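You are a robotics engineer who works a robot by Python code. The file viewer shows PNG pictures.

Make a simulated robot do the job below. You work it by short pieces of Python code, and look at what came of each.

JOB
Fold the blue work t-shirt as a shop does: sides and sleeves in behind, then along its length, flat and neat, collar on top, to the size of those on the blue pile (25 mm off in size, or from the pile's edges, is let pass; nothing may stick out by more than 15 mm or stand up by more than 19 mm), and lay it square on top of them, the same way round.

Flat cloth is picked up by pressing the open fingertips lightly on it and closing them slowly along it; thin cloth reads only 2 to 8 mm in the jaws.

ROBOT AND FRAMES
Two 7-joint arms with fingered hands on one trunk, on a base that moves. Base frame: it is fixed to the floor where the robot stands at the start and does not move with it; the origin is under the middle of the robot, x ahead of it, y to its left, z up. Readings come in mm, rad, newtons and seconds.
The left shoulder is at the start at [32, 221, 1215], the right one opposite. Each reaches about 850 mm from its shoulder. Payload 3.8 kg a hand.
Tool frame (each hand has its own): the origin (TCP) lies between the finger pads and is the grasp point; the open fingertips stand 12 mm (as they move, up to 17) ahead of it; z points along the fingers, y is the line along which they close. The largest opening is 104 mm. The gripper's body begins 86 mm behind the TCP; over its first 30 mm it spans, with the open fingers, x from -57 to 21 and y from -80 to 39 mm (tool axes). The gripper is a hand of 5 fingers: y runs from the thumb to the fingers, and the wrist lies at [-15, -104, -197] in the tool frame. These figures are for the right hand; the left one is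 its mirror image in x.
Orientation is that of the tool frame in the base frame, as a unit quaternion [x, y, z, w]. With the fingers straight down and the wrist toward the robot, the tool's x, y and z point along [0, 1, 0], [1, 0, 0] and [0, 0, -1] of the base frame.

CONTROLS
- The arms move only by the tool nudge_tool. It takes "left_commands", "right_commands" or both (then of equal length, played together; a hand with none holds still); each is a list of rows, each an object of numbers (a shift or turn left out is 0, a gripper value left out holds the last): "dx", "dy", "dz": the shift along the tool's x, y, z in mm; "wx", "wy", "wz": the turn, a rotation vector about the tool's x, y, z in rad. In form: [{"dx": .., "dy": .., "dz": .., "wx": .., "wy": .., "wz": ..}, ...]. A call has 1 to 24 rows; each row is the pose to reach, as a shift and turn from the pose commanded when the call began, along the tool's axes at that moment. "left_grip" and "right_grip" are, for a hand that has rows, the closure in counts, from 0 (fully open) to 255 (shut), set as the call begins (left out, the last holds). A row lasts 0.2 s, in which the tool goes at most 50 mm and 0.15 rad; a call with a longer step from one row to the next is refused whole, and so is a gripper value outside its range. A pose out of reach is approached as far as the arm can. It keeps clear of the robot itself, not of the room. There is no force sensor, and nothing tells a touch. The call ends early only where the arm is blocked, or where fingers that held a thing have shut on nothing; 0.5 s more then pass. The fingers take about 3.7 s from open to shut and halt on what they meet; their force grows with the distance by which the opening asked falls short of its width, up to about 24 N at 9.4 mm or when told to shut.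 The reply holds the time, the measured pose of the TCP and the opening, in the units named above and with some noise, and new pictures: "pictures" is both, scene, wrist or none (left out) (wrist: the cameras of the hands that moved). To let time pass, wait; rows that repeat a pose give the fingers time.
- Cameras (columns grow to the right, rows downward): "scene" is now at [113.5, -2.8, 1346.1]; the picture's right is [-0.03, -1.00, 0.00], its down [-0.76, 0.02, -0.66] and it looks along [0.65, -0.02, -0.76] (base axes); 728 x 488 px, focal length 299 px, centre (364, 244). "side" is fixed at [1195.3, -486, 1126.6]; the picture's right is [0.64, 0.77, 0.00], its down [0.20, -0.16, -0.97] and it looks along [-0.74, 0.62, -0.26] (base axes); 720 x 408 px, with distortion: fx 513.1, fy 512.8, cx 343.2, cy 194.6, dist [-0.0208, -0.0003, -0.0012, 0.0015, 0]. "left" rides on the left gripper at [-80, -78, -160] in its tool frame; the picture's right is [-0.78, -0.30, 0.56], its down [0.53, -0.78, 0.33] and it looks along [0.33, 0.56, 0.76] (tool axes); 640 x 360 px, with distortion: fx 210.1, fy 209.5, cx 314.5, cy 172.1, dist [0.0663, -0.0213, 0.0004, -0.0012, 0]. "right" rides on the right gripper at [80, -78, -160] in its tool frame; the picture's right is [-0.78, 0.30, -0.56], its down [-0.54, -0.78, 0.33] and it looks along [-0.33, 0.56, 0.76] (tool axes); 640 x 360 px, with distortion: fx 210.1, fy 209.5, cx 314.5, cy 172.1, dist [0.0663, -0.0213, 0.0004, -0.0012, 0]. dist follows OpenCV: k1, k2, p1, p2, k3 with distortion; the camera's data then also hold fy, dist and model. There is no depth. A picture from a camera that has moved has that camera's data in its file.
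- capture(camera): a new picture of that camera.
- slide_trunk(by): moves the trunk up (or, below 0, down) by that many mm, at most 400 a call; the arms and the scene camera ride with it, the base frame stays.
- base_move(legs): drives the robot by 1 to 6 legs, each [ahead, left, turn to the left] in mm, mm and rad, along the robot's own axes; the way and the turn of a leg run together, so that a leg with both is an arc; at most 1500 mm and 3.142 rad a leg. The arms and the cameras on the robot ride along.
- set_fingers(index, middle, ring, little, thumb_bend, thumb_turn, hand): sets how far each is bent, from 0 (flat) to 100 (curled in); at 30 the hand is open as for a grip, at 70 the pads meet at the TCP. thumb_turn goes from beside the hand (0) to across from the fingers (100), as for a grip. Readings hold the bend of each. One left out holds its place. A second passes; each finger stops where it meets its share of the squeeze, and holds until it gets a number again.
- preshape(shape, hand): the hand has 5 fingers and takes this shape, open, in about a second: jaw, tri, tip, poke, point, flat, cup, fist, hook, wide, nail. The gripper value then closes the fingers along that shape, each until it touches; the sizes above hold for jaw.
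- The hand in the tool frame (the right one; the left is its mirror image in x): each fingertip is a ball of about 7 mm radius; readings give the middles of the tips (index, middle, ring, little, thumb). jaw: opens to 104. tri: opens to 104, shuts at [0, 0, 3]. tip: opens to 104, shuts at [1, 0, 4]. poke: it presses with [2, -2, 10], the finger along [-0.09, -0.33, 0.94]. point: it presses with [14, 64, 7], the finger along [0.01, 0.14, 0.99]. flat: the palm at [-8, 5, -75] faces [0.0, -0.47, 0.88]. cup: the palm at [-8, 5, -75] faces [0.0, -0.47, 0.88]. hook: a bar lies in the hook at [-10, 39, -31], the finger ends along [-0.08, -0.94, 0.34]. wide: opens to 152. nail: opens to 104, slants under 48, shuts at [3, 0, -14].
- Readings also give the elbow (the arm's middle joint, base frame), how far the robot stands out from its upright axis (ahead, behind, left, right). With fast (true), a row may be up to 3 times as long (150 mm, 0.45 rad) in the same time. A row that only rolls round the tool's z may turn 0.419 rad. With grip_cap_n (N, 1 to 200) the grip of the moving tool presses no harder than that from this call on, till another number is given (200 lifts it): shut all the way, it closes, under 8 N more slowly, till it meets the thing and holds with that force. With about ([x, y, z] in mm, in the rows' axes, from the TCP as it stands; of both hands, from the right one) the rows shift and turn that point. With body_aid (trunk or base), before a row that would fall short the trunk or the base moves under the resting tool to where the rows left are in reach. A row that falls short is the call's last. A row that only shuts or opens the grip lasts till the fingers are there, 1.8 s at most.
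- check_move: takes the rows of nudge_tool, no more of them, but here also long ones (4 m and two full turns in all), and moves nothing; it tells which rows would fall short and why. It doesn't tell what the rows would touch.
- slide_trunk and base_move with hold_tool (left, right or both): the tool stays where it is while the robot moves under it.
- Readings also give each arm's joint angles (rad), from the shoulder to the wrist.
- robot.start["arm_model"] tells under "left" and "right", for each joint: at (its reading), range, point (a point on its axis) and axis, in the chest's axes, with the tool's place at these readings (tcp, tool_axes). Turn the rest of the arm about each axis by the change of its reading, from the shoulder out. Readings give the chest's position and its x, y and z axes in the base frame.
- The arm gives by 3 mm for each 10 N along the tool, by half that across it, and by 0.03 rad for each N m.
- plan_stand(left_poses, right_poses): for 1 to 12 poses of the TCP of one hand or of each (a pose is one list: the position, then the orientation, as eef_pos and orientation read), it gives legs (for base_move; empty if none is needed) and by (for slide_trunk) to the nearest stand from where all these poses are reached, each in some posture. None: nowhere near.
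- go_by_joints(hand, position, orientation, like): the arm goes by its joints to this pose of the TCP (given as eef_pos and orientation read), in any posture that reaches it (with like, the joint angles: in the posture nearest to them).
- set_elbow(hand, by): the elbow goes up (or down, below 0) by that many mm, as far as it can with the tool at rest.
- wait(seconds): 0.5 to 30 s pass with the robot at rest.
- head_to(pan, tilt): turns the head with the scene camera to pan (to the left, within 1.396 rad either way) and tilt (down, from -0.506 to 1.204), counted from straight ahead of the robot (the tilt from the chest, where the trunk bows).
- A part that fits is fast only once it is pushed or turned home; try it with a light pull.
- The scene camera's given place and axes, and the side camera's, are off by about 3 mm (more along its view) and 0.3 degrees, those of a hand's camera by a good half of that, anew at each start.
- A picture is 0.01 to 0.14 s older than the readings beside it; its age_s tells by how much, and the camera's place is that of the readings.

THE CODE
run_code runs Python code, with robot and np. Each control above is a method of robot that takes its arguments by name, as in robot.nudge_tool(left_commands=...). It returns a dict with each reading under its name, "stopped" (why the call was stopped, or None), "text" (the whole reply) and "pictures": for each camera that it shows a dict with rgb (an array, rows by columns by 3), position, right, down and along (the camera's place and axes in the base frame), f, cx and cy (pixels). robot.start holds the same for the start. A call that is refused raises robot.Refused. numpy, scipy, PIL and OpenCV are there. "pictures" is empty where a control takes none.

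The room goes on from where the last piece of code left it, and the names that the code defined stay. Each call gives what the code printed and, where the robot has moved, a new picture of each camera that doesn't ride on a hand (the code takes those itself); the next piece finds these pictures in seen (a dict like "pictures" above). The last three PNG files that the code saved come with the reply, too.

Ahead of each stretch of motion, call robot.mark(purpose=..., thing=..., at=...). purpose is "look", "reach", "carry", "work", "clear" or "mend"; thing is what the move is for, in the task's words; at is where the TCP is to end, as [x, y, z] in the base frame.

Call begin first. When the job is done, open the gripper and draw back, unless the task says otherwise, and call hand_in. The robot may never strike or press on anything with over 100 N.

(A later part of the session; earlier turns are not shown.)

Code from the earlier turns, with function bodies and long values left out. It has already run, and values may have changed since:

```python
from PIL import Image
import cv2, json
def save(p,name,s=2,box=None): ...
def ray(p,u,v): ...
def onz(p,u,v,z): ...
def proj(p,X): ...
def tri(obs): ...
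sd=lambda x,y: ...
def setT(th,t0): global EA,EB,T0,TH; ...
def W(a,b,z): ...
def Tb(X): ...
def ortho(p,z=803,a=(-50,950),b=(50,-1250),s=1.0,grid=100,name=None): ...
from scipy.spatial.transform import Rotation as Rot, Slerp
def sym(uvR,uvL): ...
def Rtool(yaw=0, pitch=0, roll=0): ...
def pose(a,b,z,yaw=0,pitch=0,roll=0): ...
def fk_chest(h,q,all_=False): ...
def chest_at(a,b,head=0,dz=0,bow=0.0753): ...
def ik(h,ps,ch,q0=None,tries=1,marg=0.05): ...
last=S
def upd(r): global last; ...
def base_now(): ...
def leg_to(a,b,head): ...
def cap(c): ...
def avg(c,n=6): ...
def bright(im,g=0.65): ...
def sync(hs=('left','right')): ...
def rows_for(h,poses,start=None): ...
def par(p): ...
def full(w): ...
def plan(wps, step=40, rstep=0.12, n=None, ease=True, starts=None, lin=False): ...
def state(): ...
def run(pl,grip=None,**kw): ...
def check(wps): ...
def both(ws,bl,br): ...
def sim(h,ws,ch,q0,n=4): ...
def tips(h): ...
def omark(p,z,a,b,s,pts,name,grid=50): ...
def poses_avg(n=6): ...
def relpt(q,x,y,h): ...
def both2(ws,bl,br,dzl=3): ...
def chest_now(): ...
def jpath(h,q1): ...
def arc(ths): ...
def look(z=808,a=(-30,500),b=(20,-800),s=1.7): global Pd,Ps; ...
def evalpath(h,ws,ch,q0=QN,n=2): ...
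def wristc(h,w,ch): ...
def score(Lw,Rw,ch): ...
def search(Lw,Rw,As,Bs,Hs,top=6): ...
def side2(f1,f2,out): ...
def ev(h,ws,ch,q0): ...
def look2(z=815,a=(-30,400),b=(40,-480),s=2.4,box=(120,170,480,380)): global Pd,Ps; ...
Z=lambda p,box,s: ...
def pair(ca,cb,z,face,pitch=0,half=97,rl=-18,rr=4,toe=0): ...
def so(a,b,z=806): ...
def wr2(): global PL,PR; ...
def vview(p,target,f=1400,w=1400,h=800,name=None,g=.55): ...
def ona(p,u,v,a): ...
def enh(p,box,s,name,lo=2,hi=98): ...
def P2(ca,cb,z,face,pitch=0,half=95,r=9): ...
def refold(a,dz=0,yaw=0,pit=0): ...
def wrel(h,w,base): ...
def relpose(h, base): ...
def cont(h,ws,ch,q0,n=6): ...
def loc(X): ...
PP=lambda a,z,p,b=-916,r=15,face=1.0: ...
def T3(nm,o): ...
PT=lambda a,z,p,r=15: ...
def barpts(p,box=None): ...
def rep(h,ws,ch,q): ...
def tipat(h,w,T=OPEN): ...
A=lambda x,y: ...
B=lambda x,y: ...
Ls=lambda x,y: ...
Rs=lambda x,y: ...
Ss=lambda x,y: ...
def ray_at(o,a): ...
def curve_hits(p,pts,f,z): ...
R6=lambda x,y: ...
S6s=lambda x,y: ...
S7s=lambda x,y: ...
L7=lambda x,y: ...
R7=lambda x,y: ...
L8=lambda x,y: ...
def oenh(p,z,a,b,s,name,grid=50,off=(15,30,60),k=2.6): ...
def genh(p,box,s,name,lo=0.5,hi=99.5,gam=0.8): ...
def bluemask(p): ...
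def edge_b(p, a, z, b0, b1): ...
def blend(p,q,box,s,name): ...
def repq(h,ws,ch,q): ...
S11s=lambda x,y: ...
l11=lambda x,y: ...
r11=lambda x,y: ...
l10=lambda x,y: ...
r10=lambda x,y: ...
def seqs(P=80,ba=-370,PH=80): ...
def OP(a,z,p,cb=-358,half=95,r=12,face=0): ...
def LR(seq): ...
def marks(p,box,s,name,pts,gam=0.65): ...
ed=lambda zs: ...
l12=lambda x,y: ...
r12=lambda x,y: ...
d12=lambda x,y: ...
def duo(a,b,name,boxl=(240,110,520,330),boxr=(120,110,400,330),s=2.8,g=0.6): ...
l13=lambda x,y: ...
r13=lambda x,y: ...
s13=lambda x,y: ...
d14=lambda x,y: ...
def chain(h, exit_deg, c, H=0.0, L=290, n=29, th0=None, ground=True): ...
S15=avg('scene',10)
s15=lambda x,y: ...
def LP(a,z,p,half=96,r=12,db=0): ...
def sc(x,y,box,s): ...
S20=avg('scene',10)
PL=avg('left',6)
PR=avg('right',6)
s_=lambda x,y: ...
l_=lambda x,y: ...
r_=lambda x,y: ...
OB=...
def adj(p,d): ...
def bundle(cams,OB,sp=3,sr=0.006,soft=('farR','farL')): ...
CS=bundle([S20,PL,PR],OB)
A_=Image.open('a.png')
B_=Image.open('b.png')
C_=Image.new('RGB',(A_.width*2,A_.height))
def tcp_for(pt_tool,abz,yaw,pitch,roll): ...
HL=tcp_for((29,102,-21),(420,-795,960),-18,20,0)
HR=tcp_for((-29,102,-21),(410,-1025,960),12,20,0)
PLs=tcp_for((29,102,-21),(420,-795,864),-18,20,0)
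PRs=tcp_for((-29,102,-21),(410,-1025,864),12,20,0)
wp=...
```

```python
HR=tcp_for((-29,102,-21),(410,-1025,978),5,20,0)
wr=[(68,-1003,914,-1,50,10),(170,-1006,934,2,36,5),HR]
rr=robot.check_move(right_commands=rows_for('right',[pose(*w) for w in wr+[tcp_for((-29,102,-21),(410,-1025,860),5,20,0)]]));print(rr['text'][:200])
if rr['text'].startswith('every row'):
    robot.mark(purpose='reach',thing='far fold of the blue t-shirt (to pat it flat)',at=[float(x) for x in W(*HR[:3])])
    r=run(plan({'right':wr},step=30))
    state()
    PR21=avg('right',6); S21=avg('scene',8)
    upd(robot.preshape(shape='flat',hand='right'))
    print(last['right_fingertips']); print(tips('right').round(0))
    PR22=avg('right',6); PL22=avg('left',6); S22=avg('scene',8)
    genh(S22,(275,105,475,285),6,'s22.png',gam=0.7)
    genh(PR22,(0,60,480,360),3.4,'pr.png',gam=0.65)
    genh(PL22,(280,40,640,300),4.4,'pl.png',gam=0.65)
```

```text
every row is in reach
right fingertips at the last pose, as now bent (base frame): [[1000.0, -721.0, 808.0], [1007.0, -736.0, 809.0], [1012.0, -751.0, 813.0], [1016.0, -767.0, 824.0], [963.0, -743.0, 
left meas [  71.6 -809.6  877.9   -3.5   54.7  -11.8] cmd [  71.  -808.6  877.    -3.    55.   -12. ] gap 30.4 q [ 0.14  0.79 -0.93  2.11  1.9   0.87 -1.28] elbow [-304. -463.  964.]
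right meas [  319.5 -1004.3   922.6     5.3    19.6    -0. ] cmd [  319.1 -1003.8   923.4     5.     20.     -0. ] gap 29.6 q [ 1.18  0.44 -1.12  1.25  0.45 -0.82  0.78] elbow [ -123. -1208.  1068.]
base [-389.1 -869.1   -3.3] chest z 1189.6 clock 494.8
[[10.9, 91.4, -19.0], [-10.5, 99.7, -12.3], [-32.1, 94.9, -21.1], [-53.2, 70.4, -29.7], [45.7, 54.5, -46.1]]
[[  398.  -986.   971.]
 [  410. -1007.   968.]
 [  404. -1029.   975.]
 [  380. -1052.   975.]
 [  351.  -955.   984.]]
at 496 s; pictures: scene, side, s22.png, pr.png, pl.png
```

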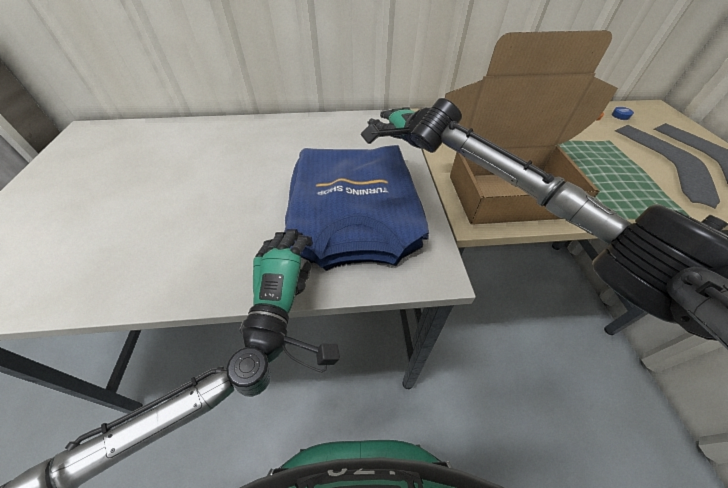

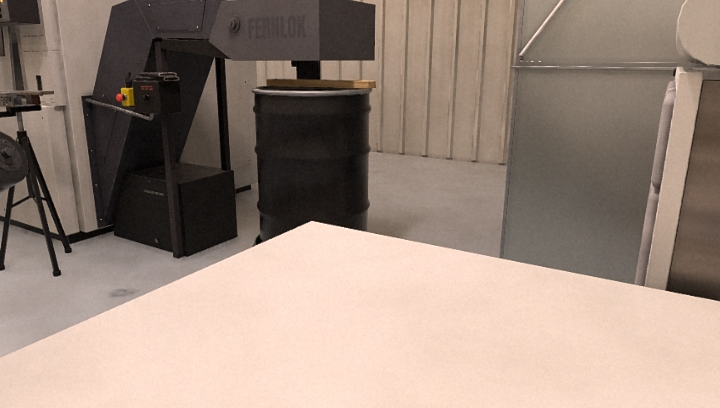

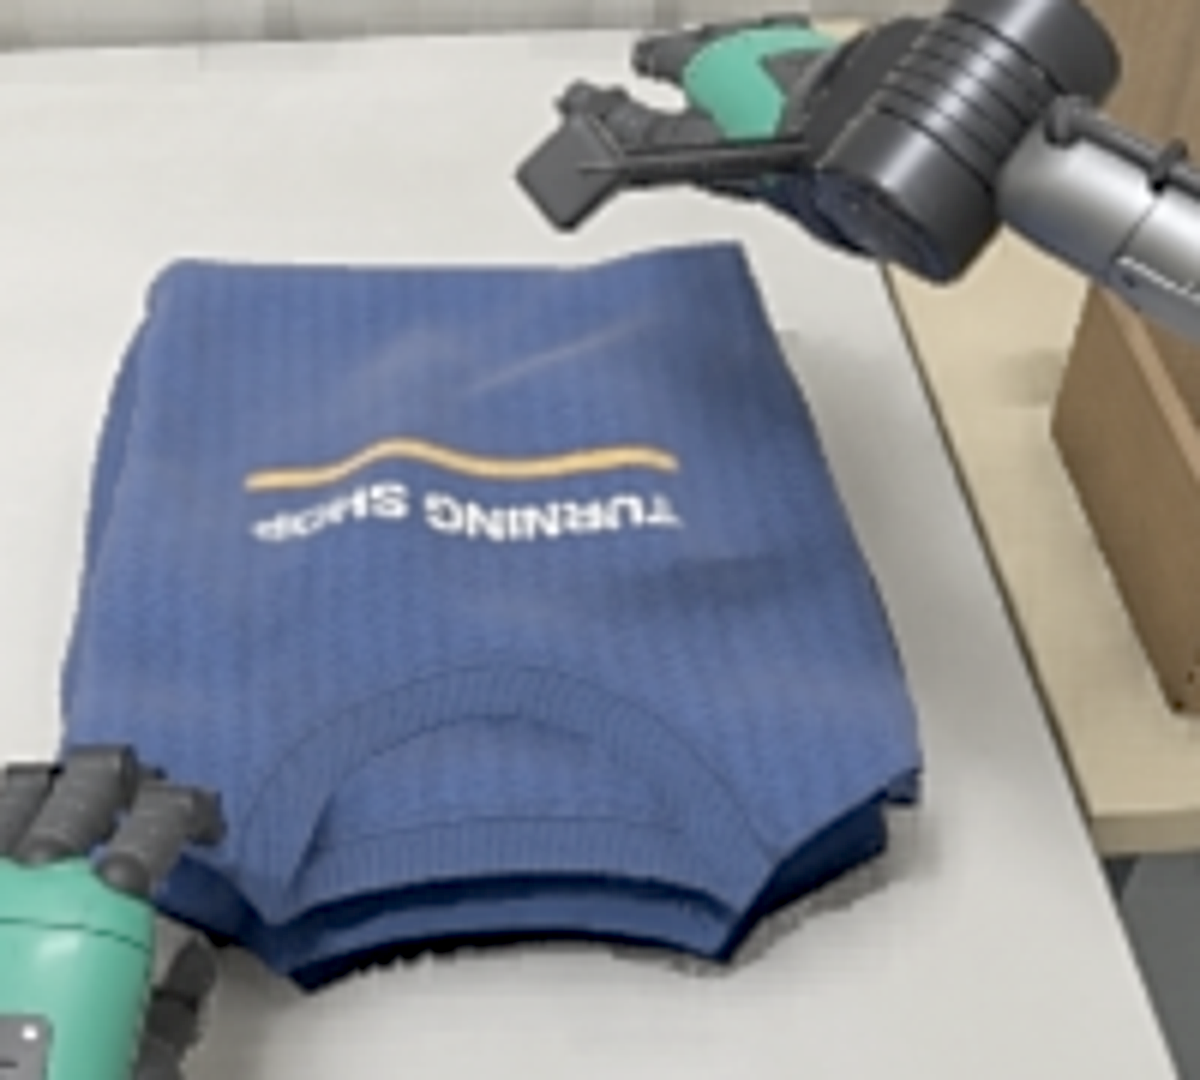

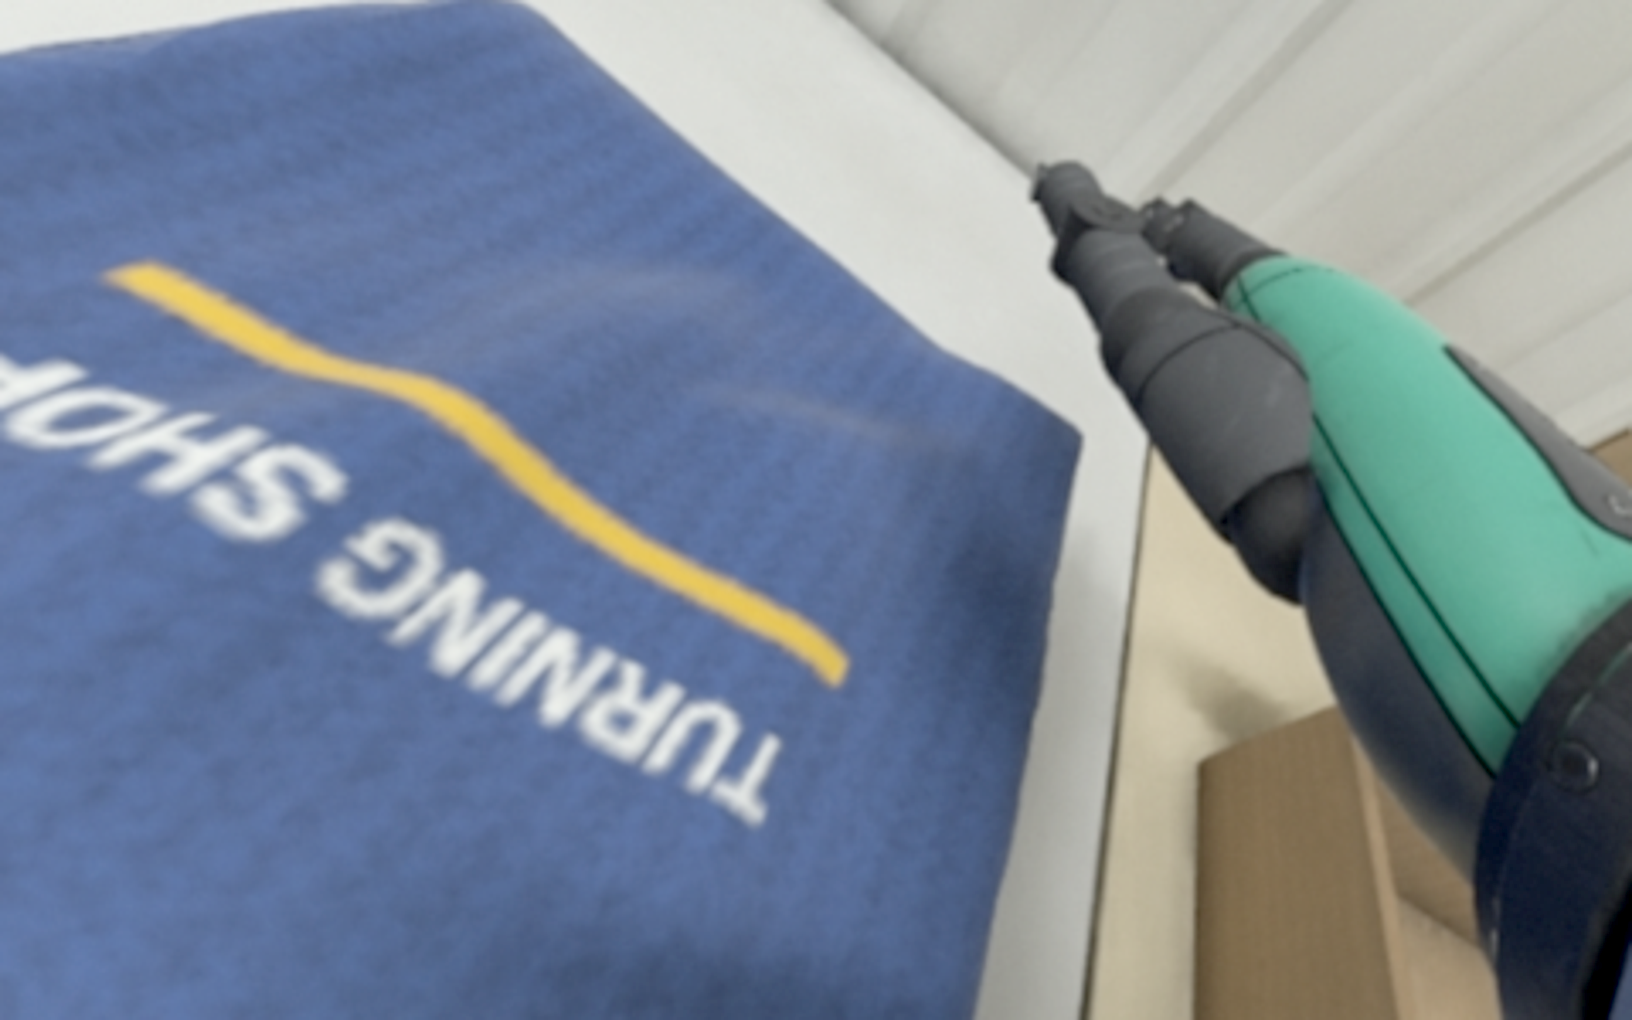

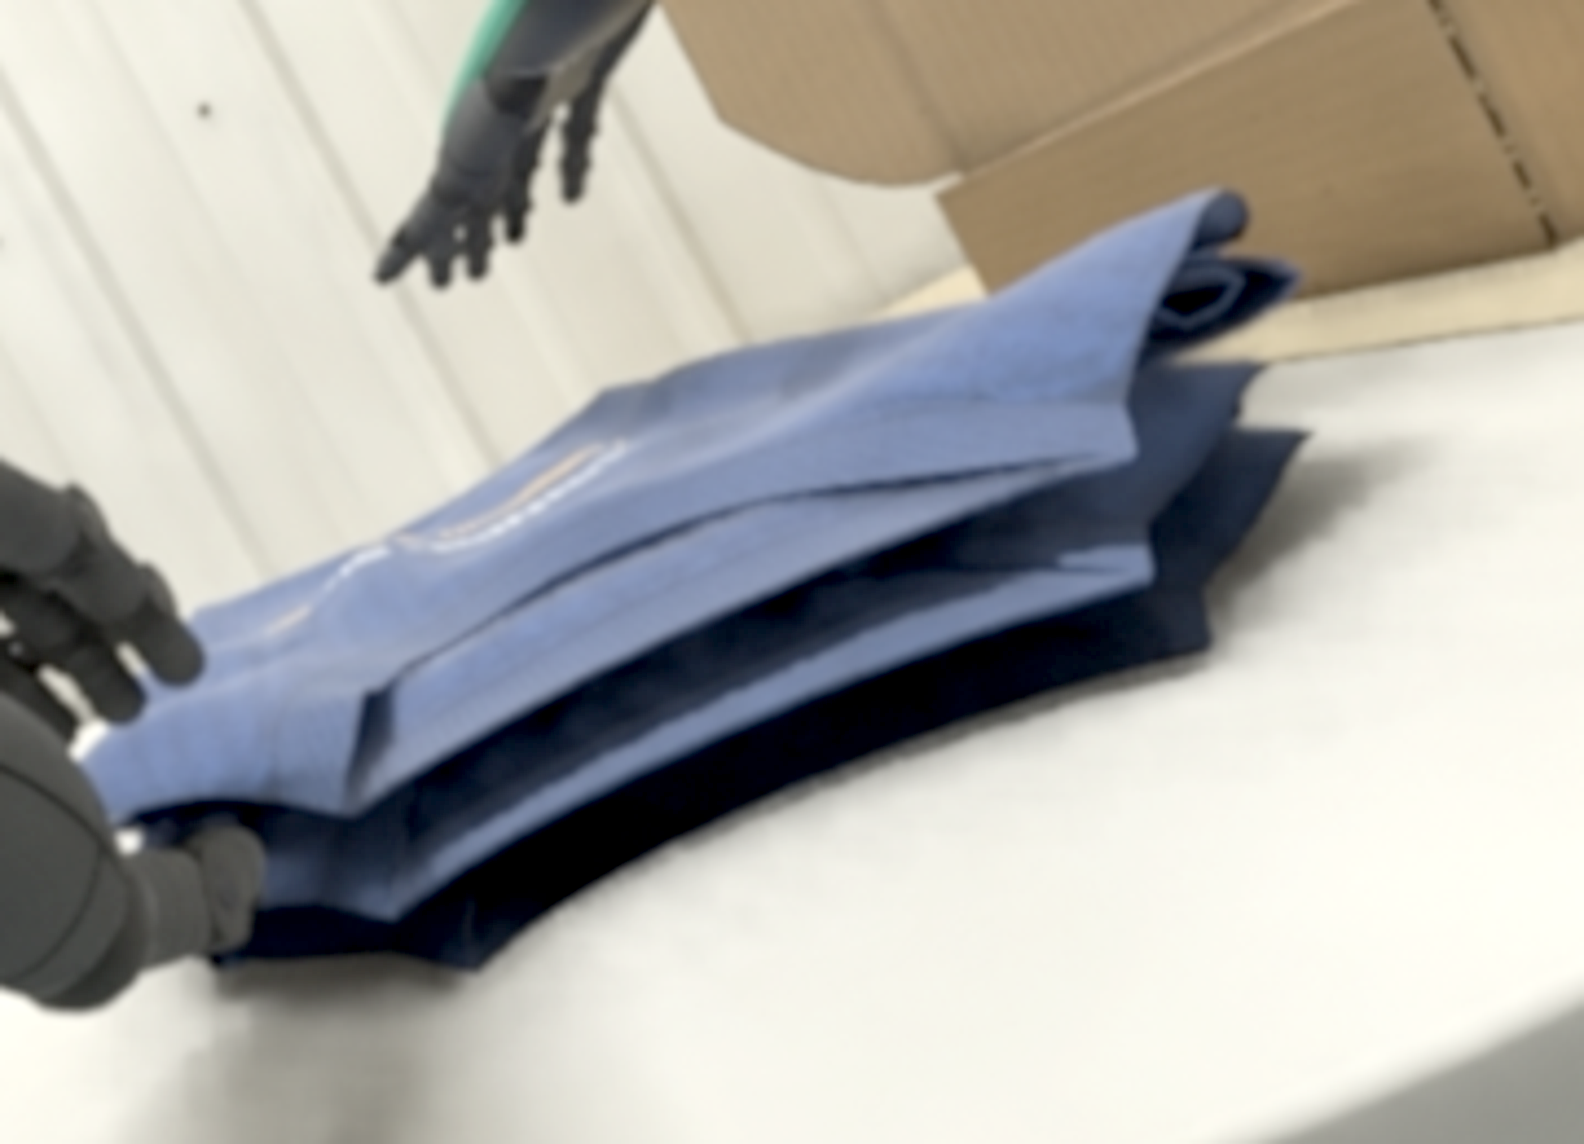

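```python
q_=lambda x,y:(3,)+sc(x,y,(0,60),3.4)
s2=lambda x,y:(0,)+sc(x,y,(275,105),6)
l2=lambda x,y:(1,)+sc(x,y,(280,40),4.4)
OB2={k:list(v) for k,v in OB.items()}
OB2['S'].append(q_(268,487));OB2['G']=[s_(592,447),r_(1020,420),q_(382,568)];OB2['T'].append(q_(752,785));OB2['strR']=[s_(902,380),r_(1233,525),q_(840,675)];OB2['strL'].append(q_(125,272))
OB2['farR'].append(q_(1080,437));OB2['farL'].append(q_(530,8))
OB2['kink far']=[s_(785,115),q_(940,348)]
OB2['shR']=[s2(918,768),l2(1215,192)];OB2['hemR']=[s2(915,803),l2(1300,273)];OB2['pile shR']=[s2(885,826),l2(1265,365)];OB2['low shR']=[s2(885,848),l2(1310,433)]
CS=bundle([S20,PL,PR,PR22],OB2,soft=('farR','farL','kink far'))
```

```text
[[-1.2 -0.5  1.4 -0.4  0.5 -1.6]
 [ 2.1  3.5 -1.5  8.8  3.1 13.4]
 [ 1.7 -0.6  1.6 -5.6 -3.1 -4.5]
 [-2.7 -1.3 -1.5 -0.8  0.3  0.8]]
neckL        [  85.  -830.1  846.8] [[-0.7, -0.3], [0.3, -0.4], [-0.2, 0.2]]
neckR        [  75.  -981.6  848.6] [[0.3, -1.1], [0.5, 0.4], [-0.3, -1.1]]
pile neckL   [  81.7 -828.   824.3] [[-0.2, -0.3], [0.1, -0.4], [-0.2, 0.3]]
pile neckR   [  75.3 -974.4  827.1] [[-0.5, -0.1], [0.1, -0.0], [0.1, 0.0]]
low neckL    [  85.  -837.3  806.6] [[0.6, 0.1], [-0.4, -0.1], [-0.0, 0.2]]
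low neckR    [  80.4 -980.7  809.9] [[0.9, 0.7], [-0.2, 0.1], [0.0, -0.1]]
kinkL        [ 122.5 -845.9  859.7] [[-1.3, 2.8], [-0.1, 0.2], [0.7, -0.1]]
S            [ 257.  -875.   877.7] [[0.2, -0.3], [-0.4, 0.5], [-0.3, -0.8], [0.2, 0.3]]
G            [ 256.9 -895.2  869.8] [[0.1, -0.5], [0.2, 0.5], [-0.1, -0.1]]
T            [ 251.6 -976.7  868.6] [[-0.7, 0.3], [4.8, -0.6], [1.0, 0.1], [-0.5, -0.5]]
strR         [ 282.1 -985.3  866.6] [[-1.0, -0.3], [-0.8, 0.0], [0.4, 0.3]]
strL         [ 283.8 -823.8  867.7] [[1.4, -0.3], [-0.8, 0.3], [-0.0, 0.1]]
farR         [  405.3 -1030.1   882.7] [[-0.8, 0.5], [-0.8, 1.1], [0.5, -0.2], [1.0, 0.5]]
farL         [ 423.6 -791.4  876.5] [[0.6, 0.1], [0.3, 1.1], [3.5, 2.8], [-0.6, -1.4]]
kink far     [ 405.9 -963.6  875.8] [[-1.2, -0.0], [0.4, 0.3]]
shR          [  107.6 -1040.3   878.7] [[-0.6, -0.5], [0.2, 0.0]]
hemR         [  106.9 -1046.1   856.8] [[0.9, 0.9], [-0.3, -0.0]]
pile shR     [  112.1 -1037.9   841.5] [[0.2, 0.2], [-0.1, -0.0]]
low shR      [  115.5 -1042.3   823.4] [[0.6, 0.6], [-0.2, -0.0]]
at 496 s; pictures: none, as the robot has not moved
```

```python
P1=(HR[0]+8,HR[1]-3,HR[2]-110,5,20,0)
robot.mark(purpose='work',thing='far fold of the blue t-shirt (pat flat)',at=[float(x) for x in W(*P1[:3])])
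r=run(plan({'right':[(P1[0],P1[1],P1[2]+45,5,20,0),P1]},step=18))
state(); print(tips('right').round(0))
PL23=avg('left',4); S23=avg('scene',4); PR23=avg('right',4)
UP=(P1[0],P1[1]+4,P1[2]+60,5,20,0)
r=run(plan({'right':[UP]},step=22))
PL24=avg('left',6); S24=avg('scene',8); PR24=avg('right',6)
def rowimg(ps,box,s,name,gam=0.65,vert=False):
    ims=[Image.fromarray(bright(p['rgb'],gam)).crop(box).resize((int((box[2]-box[0])*s),int((box[3]-box[1])*s)),Image.BICUBIC) for p in ps]
    w,h=ims[0].size
    C=Image.new('RGB',(w,h*len(ims)) if vert else (w*len(ims),h))
    for i,m in enumerate(ims): C.paste(m,(0,h*i) if vert else (w*i,0))
    C.save(name)
rowimg([PL22,PL23,PL24],(320,105,480,185),7,'l.png',vert=True)
rowimg([S22,S23,S24],(285,132,425,192),7,'s.png',vert=True)
rowimg([PR23,PR24],(0,60,480,360),1.9,'r.png')
```

```text
left meas [  71.6 -809.4  877.9   -3.5   54.7  -11.8] cmd [  71.  -808.6  877.    -3.    55.   -12. ] gap 30.4 q [ 0.14  0.79 -0.93  2.11  1.9   0.87 -1.28] elbow [-304. -463.  963.]
right meas [  327.4 -1007.6   812.3     5.1    19.7     0. ] cmd [  327.1 -1006.8   813.4     5.     20.     -0. ] gap 95.9 q [ 1.07  0.32 -1.15  0.96  0.3  -0.57  0.85] elbow [ -127. -1172.  1034.]
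base [-389.1 -869.1   -3.3] chest z 1189.6 clock 498.0
[[  409.  -989.   868.]
 [  422. -1010.   866.]
 [  414. -1033.   868.]
 [  390. -1058.   872.]
 [  361.  -964.   875.]]
at 503 s; pictures: scene, side, l.png, s.png, r.png
```

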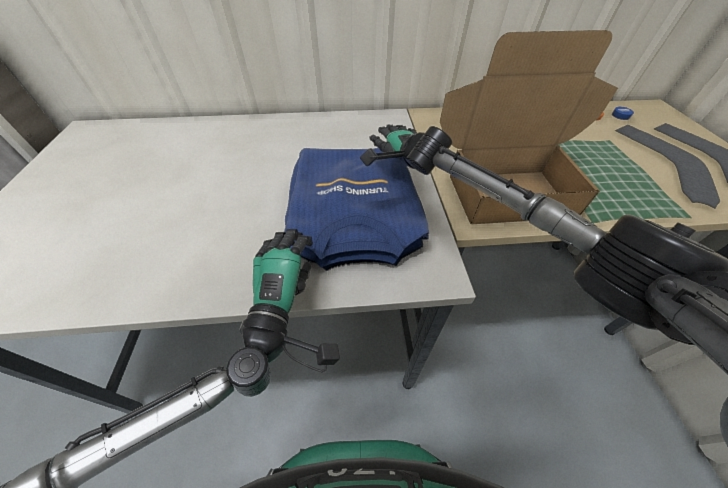

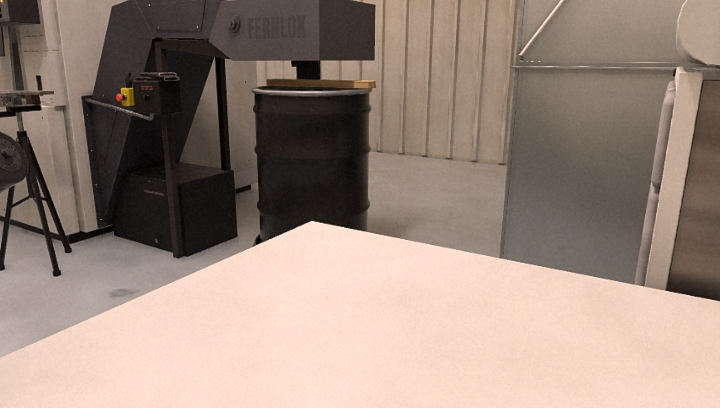

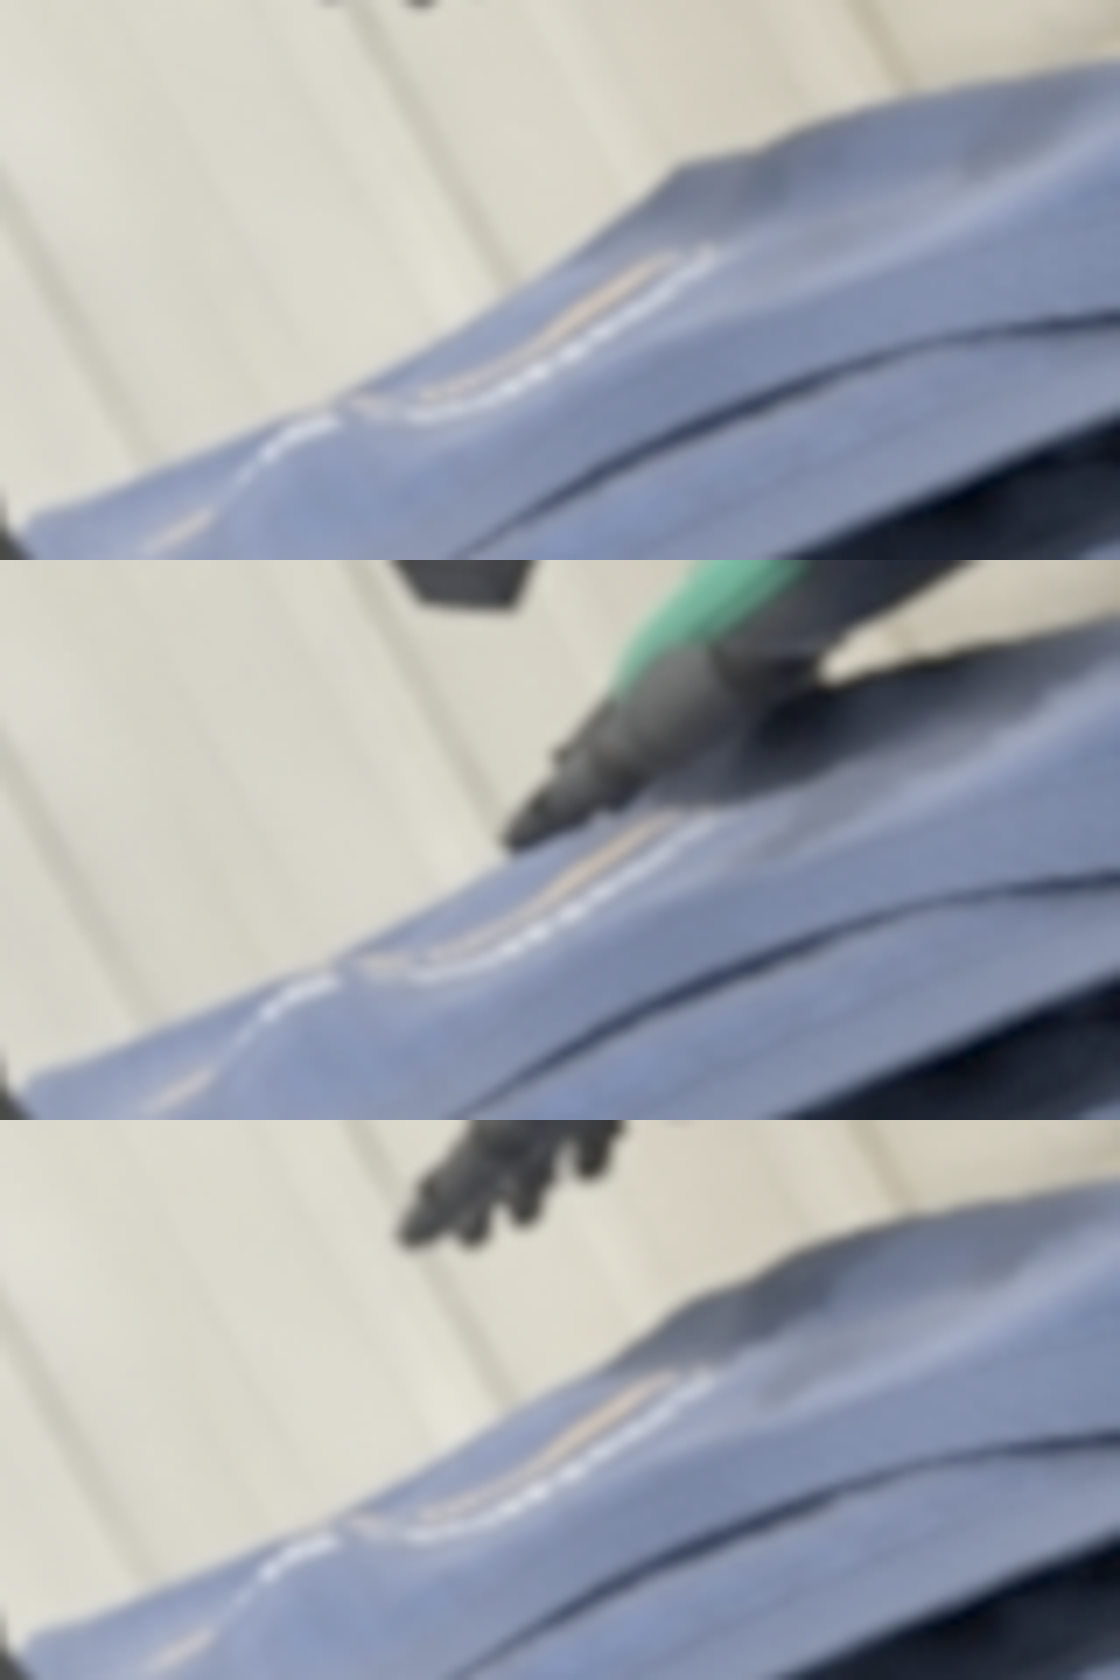

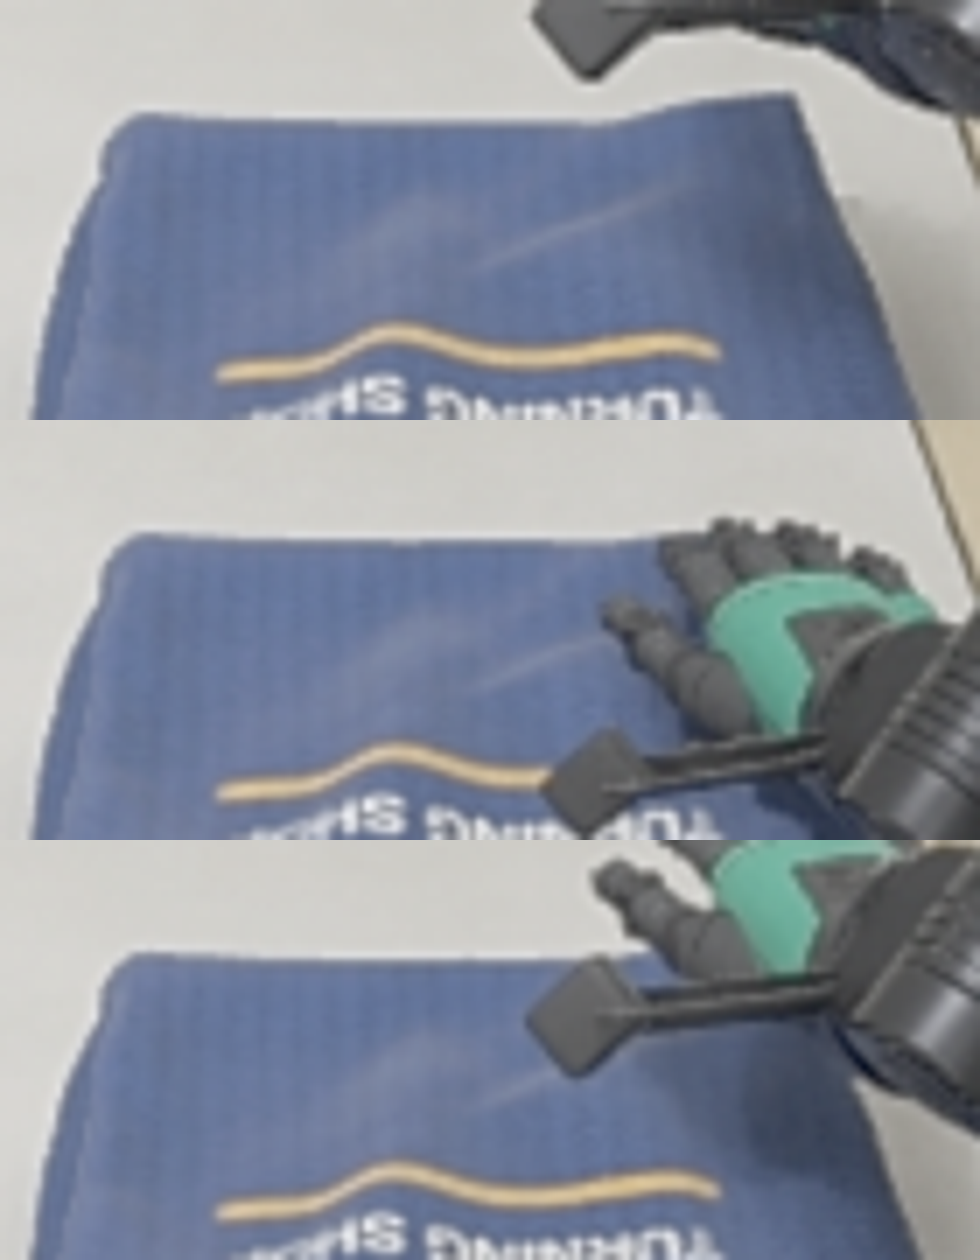

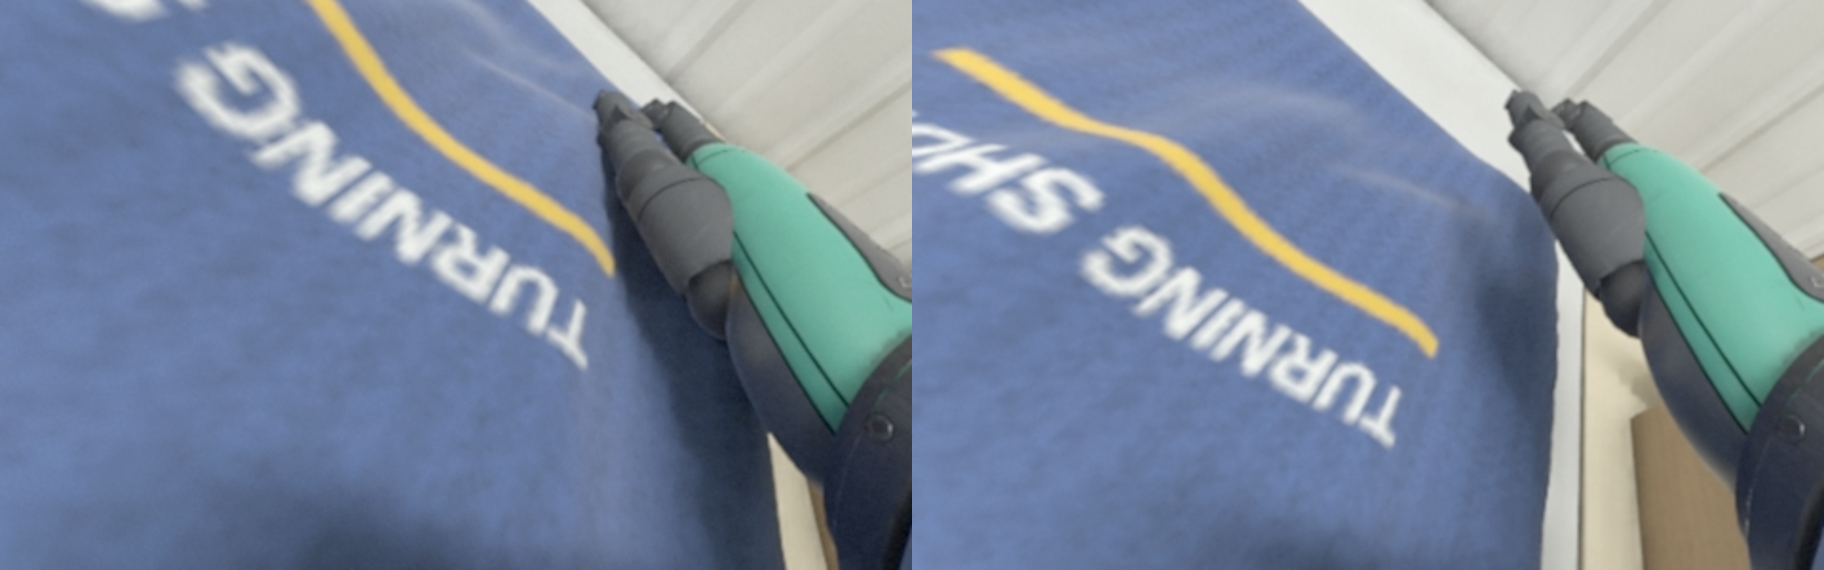

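```python
def sil_h(p,cal,a,b,z0=930,z1=850):
    # height at which the vertical through (a,b) first meets blue in picture p (camera data from cal)
    zs=np.linspace(z0,z1,321); uv=proj(cal,np.array([W(a,b,z) for z in zs])).astype(np.float32)
    im=p['rgb'].astype(np.float32); g=(im[...,2]-im[...,0])/(im.sum(2)+30)
    v=cv2.remap(g,uv[None,:,0],uv[None,:,1],cv2.INTER_LINEAR)[0]
    th=(np.median(v[-60:])+np.min(v))/2
    idx=np.where(v<th)[0]
    return round(float(zs[idx[-1]]),1) if len(idx) else None
print('right edge (b=-1028) seen by left cam, before / after')
for a in range(110,431,20): print(a,sil_h(PL22,CS[1],a,-1028),sil_h(PL24,CS[1],a,-1028))
print('far fold (a=410) left cam before/after; right cam (old pose)')
for b in range(-780,-1041,-20): print(b,sil_h(PL22,CS[1],410,b),sil_h(PL24,CS[1],410,b),sil_h(PR,CS[2],410,b))
print('left edge (b=-790) seen by right cam (old pose)')
for a in range(130,431,20): print(a,sil_h(PR,CS[2],a,-790))
```

```text
right edge (b=-1028) seen by left cam, before / after
110 850.0 850.0
130 878.2 878.0
150 874.2 874.2
170 874.2 874.2
190 875.5 875.8
210 876.8 876.5
230 879.2 878.8
250 881.0 880.5
270 882.2 881.5
290 882.5 881.5
310 882.2 881.5
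330 881.2 879.8
350 881.2 878.0
370 883.0 878.2
390 884.0 878.0
410 882.2 877.0
430 879.2 873.5
far fold (a=410) left cam before/after; right cam (old pose)
-780 878.2 877.8 877.5
-800 878.5 878.8 879.2
-820 876.2 876.2 876.0
-840 851.2 875.0 874.0
-860 872.0 872.0 871.5
-880 870.0 870.0 872.2
-900 865.8 866.8 850.8
-920 869.8 870.0 850.0
-940 850.0 850.0 850.0
-960 850.0 850.0 852.8
-980 851.8 852.0 873.5
-1000 854.5 854.8 875.2
-1020 880.5 875.0 878.5
-1040 881.8 876.2 877.8
left edge (b=-790) seen by right cam (old pose)
130 881.0
150 877.0
170 878.5
190 880.5
210 881.5
230 881.0
250 879.5
270 877.0
290 875.8
310 876.2
330 877.5
350 879.5
370 879.8
390 880.2
410 880.2
430 878.5
at 503 s; pictures: none, as the robot has not moved
```

```python
MT=(-10.5,99.7,-12.3)
def pat(a,b,z,yaw=0,p=28): return tcp_for(MT,(a,b,z),yaw,p,0)
wr=[pat(345,-1013,915,0,26),pat(318,-1016,893,0,28),pat(316,-1016,859,0,28)]
up=pat(312,-1014,912,0,28)
rr=robot.check_move(right_commands=rows_for('right',[pose(*w) for w in wr+[up]]));print(rr['text'][:60])
P=pose(*wr[-1]);R=Rot.from_quat(P[3:])
print('cam',Tb(np.array(P[:3])+R.apply([80,-78,-160])).round(0),'wrist',Tb(np.array(P[:3])+R.apply([-15,-104,-197])).round(0),'palm',Tb(np.array(P[:3])+R.apply([-8,5,-75])).round(0))
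if rr['text'].startswith('every row'):
    robot.mark(purpose='work',thing='right edge of the blue t-shirt (pat flat)',at=[float(x) for x in W(*wr[-1][:3])])
    r=run(plan({'right':wr},step=20))
    print(tips('right').round(0))
    PL25=avg('left',2)
    r=run(plan({'right':[up]},step=22))
    PL26=avg('left',6); S26=avg('scene',6)
    for a in range(130,431,20): print(a,sil_h(PL24,CS[1],a,-1028),sil_h(PL26,CS[1],a,-1028))
    rowimg([PL24,PL25,PL26],(340,60,600,180),4.5,'l.png',vert=True)
```

```text
every row is in reach
right fingertips at the last pose, as 
cam [  90. -925.  906.] wrist [   49. -1020.   926.] palm [  203. -1013.   870.]
[[  308.  -995.   868.]
 [  319. -1017.   868.]
 [  309. -1039.   868.]
 [  283. -1062.   868.]
 [  262.  -965.   868.]]
130 878.0 876.0
150 874.2 872.8
170 874.2 873.5
190 875.8 873.5
210 876.5 875.5
230 878.8 878.0
250 880.5 879.5
270 881.5 879.0
290 881.5 878.0
310 881.5 879.0
330 879.8 879.2
350 878.0 879.5
370 878.2 879.8
390 878.0 879.5
410 877.0 878.0
430 873.5 875.2
at 507 s; pictures: scene, side, l.png
```

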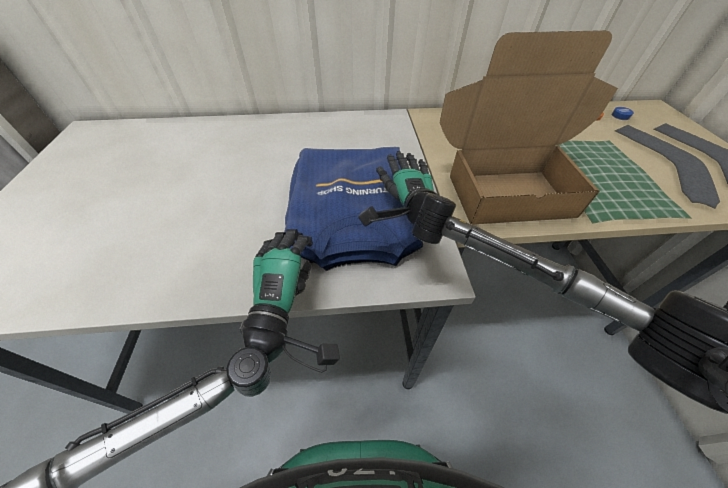

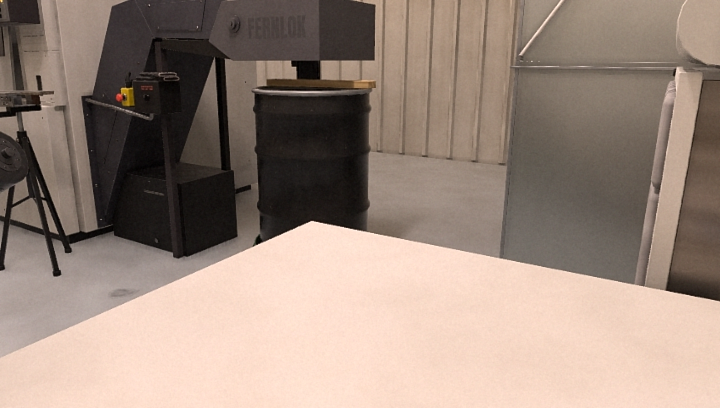

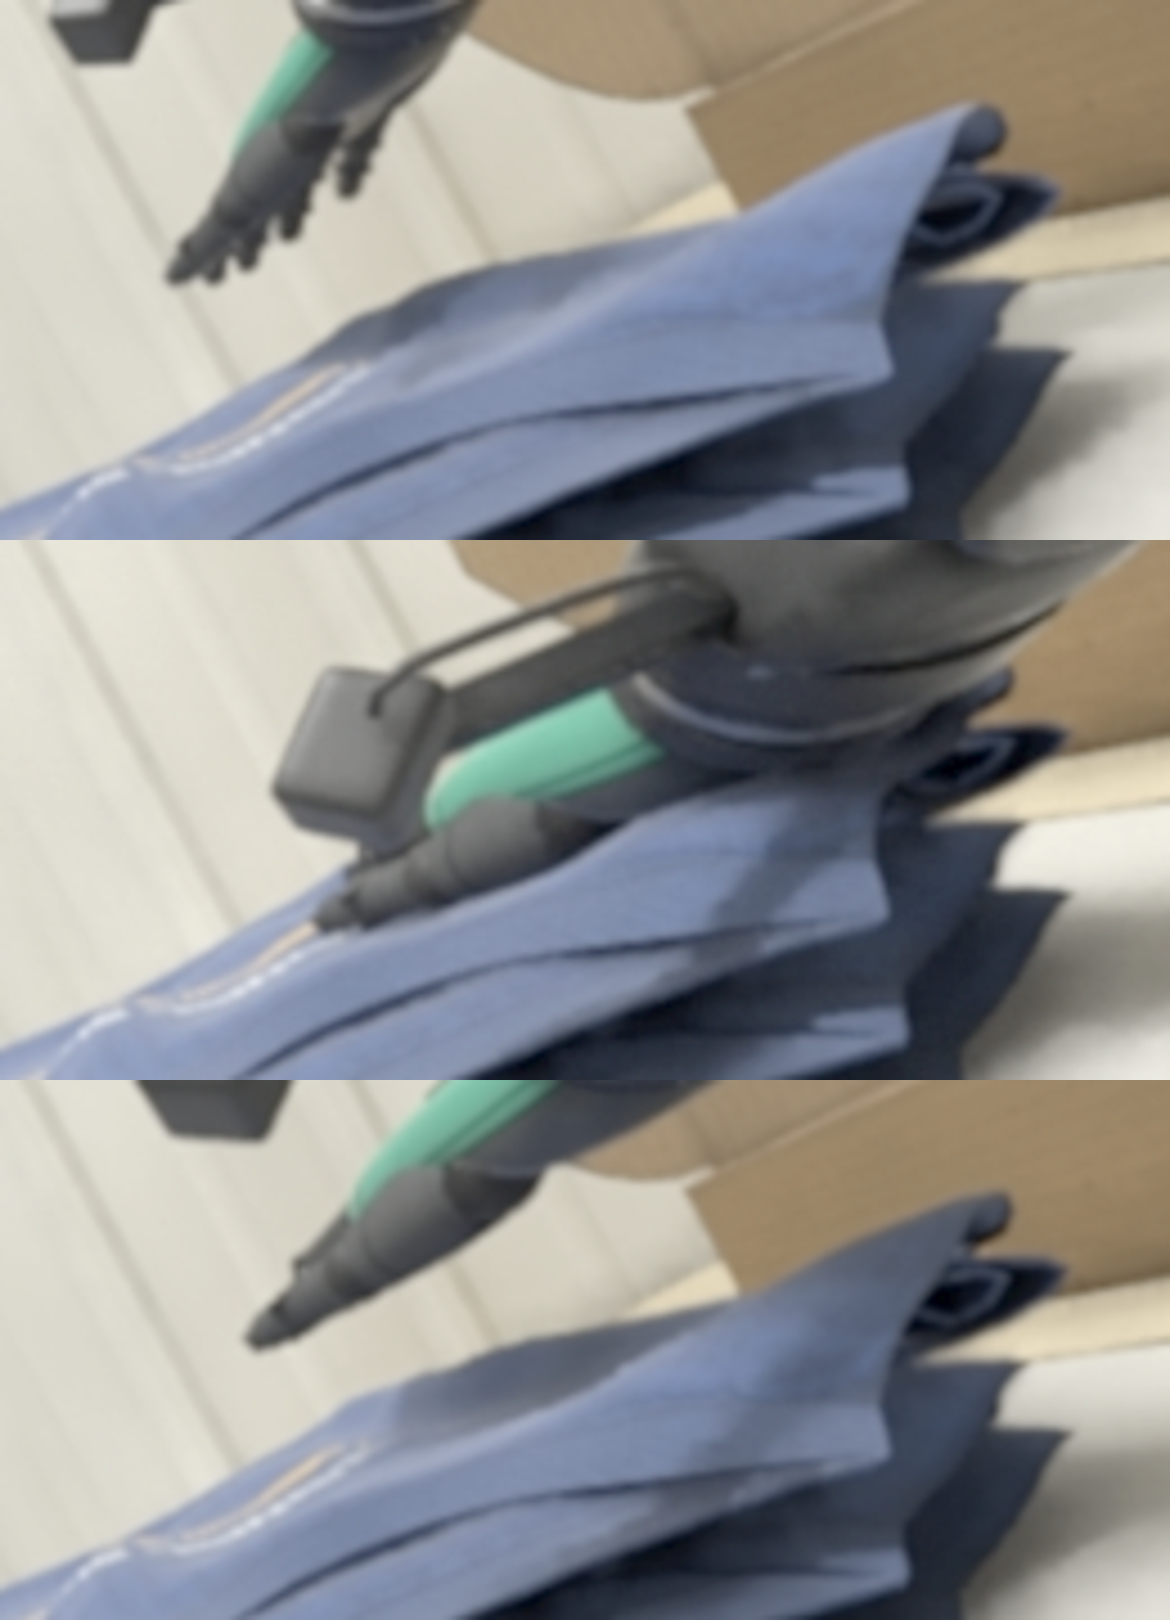

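```python
for wl in ([(68,-740,885,-8,55,-12),(85,-660,888,-18,55,-12),(120,-590,885,-30,55,-12)],[(68,-740,885,-6,55,-12),(75,-660,888,-12,55,-12),(90,-590,885,-20,55,-12)]):
    rr=robot.check_move(left_commands=rows_for('left',[pose(*w) for w in wl]));print(rr['text'][:250])
    P=pose(*wl[-1]);R=Rot.from_quat(P[3:]);c=np.array(P[:3])+R.apply([-80,-78,-160]);al=R.apply([0.33,0.56,0.76])
    print('cam',Tb(c).round(0),'looks',(Tb(c+100*al)-Tb(c)).round(0))
    cam=dict(PL26);cam['position']=c;cam['along']=R.apply([0.33,0.56,0.76]);cam['right']=R.apply([-0.78,-0.30,0.56]);cam['down']=R.apply([0.53,-0.78,0.33])
    print(proj(cam,np.array([W(*x) for x in [(130,-757,860),(425,-780,870),(410,-1035,875),(107,-1045,875),(80,-830,850)]])).round(0).tolist())
```

```text
every row is in reach
left fingertips at the last pose, as now bent (base frame): [[678.0, -412.0, 902.0], [685.0, -397.0, 900.0], [689.0, -380.0, 901.0], [686.0, -363.0, 908.0], [655.0, -401.0, 865.0]]
cam [ -64. -536.  920.] looks [ 94. -35.  -1.]
[[439.0, 160.0], [343.0, 176.0], [413.0, 135.0], [569.0, 71.0], [528.0, 131.0]]
every row is in reach
left fingertips at the last pose, as now bent (base frame): [[651.0, -419.0, 902.0], [655.0, -403.0, 900.0], [656.0, -385.0, 901.0], [650.0, -369.0, 908.0], [626.0, -412.0, 865.0]]
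cam [-101. -568.  920.] looks [ 98. -18.  -1.]
[[441.0, 159.0], [361.0, 166.0], [440.0, 122.0], [616.0, 51.0], [540.0, 129.0]]
at 507 s; pictures: scene, side
```

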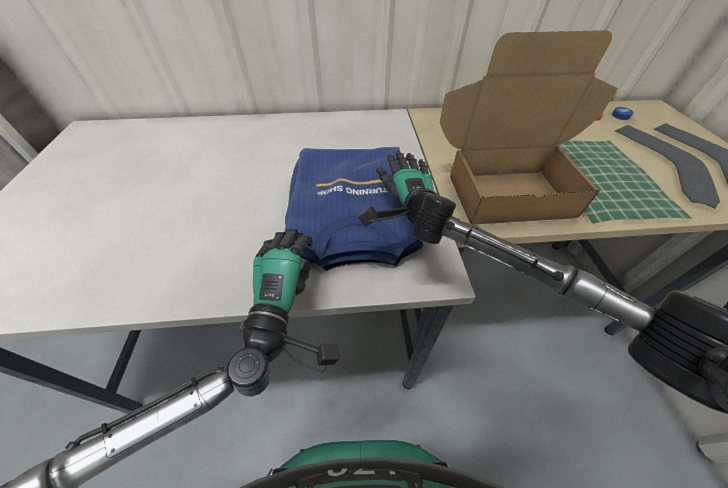

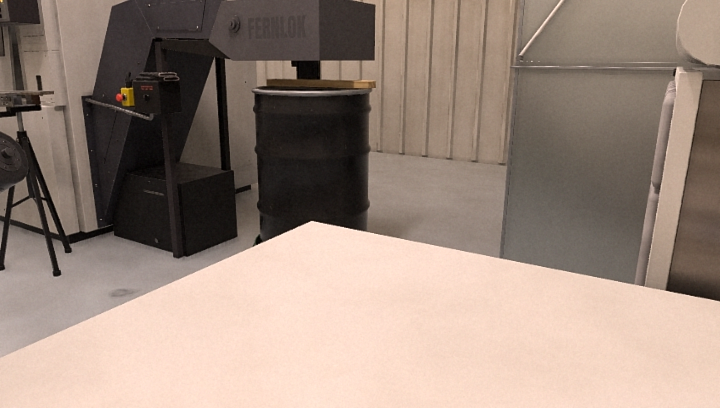

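```python
wl=[(68,-740,888,-8,55,-12),(95,-655,892,-20,55,-12),(170,-580,890,-36,55,-12)]
rr=robot.check_move(left_commands=rows_for('left',[pose(*w) for w in wl]));print(rr['text'][:250])
if rr['text'].startswith('every row'):
    robot.mark(purpose='clear',thing='folded blue t-shirt on the pile',at=[float(x) for x in W(*wl[-1][:3])])
    r=run(plan({'left':wl},step=30),grip=0)
    state()
    PL27=avg('left',8); S27=avg('scene',10); PR27=avg('right',5)
    genh(PL27,(300,40,640,260),5,'pl.png',gam=0.6)
    genh(S27,(270,135,440,280),8,'s27.png',gam=0.7)
```

```text
every row is in reach
left fingertips at the last pose, as now bent (base frame): [[722.0, -389.0, 907.0], [730.0, -374.0, 905.0], [735.0, -357.0, 906.0], [735.0, -340.0, 913.0], [699.0, -375.0, 870.0]]
left meas [ 171.4 -580.6  891.3  -36.1   54.9  -12.2] cmd [ 170. -580.  890.  -36.   55.  -12.] gap 97.1 q [ 0.57  1.21 -0.97  1.36  0.38  0.82  0.91] elbow [-253. -391. 1082.]
right meas [  229.8 -1004.4   853.7     0.1    27.8     0.1] cmd [  229.7 -1003.5   854.3    -0.     28.      0. ] gap 95.9 q [ 0.84  0.6  -1.1   1.65 -0.11 -0.9   1.23] elbow [ -192. -1246.  1006.]
base [-389.1 -869.1   -3.3] chest z 1189.7 clock 509.2
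at 522 s; pictures: scene, side, pl.png, s27.png
```

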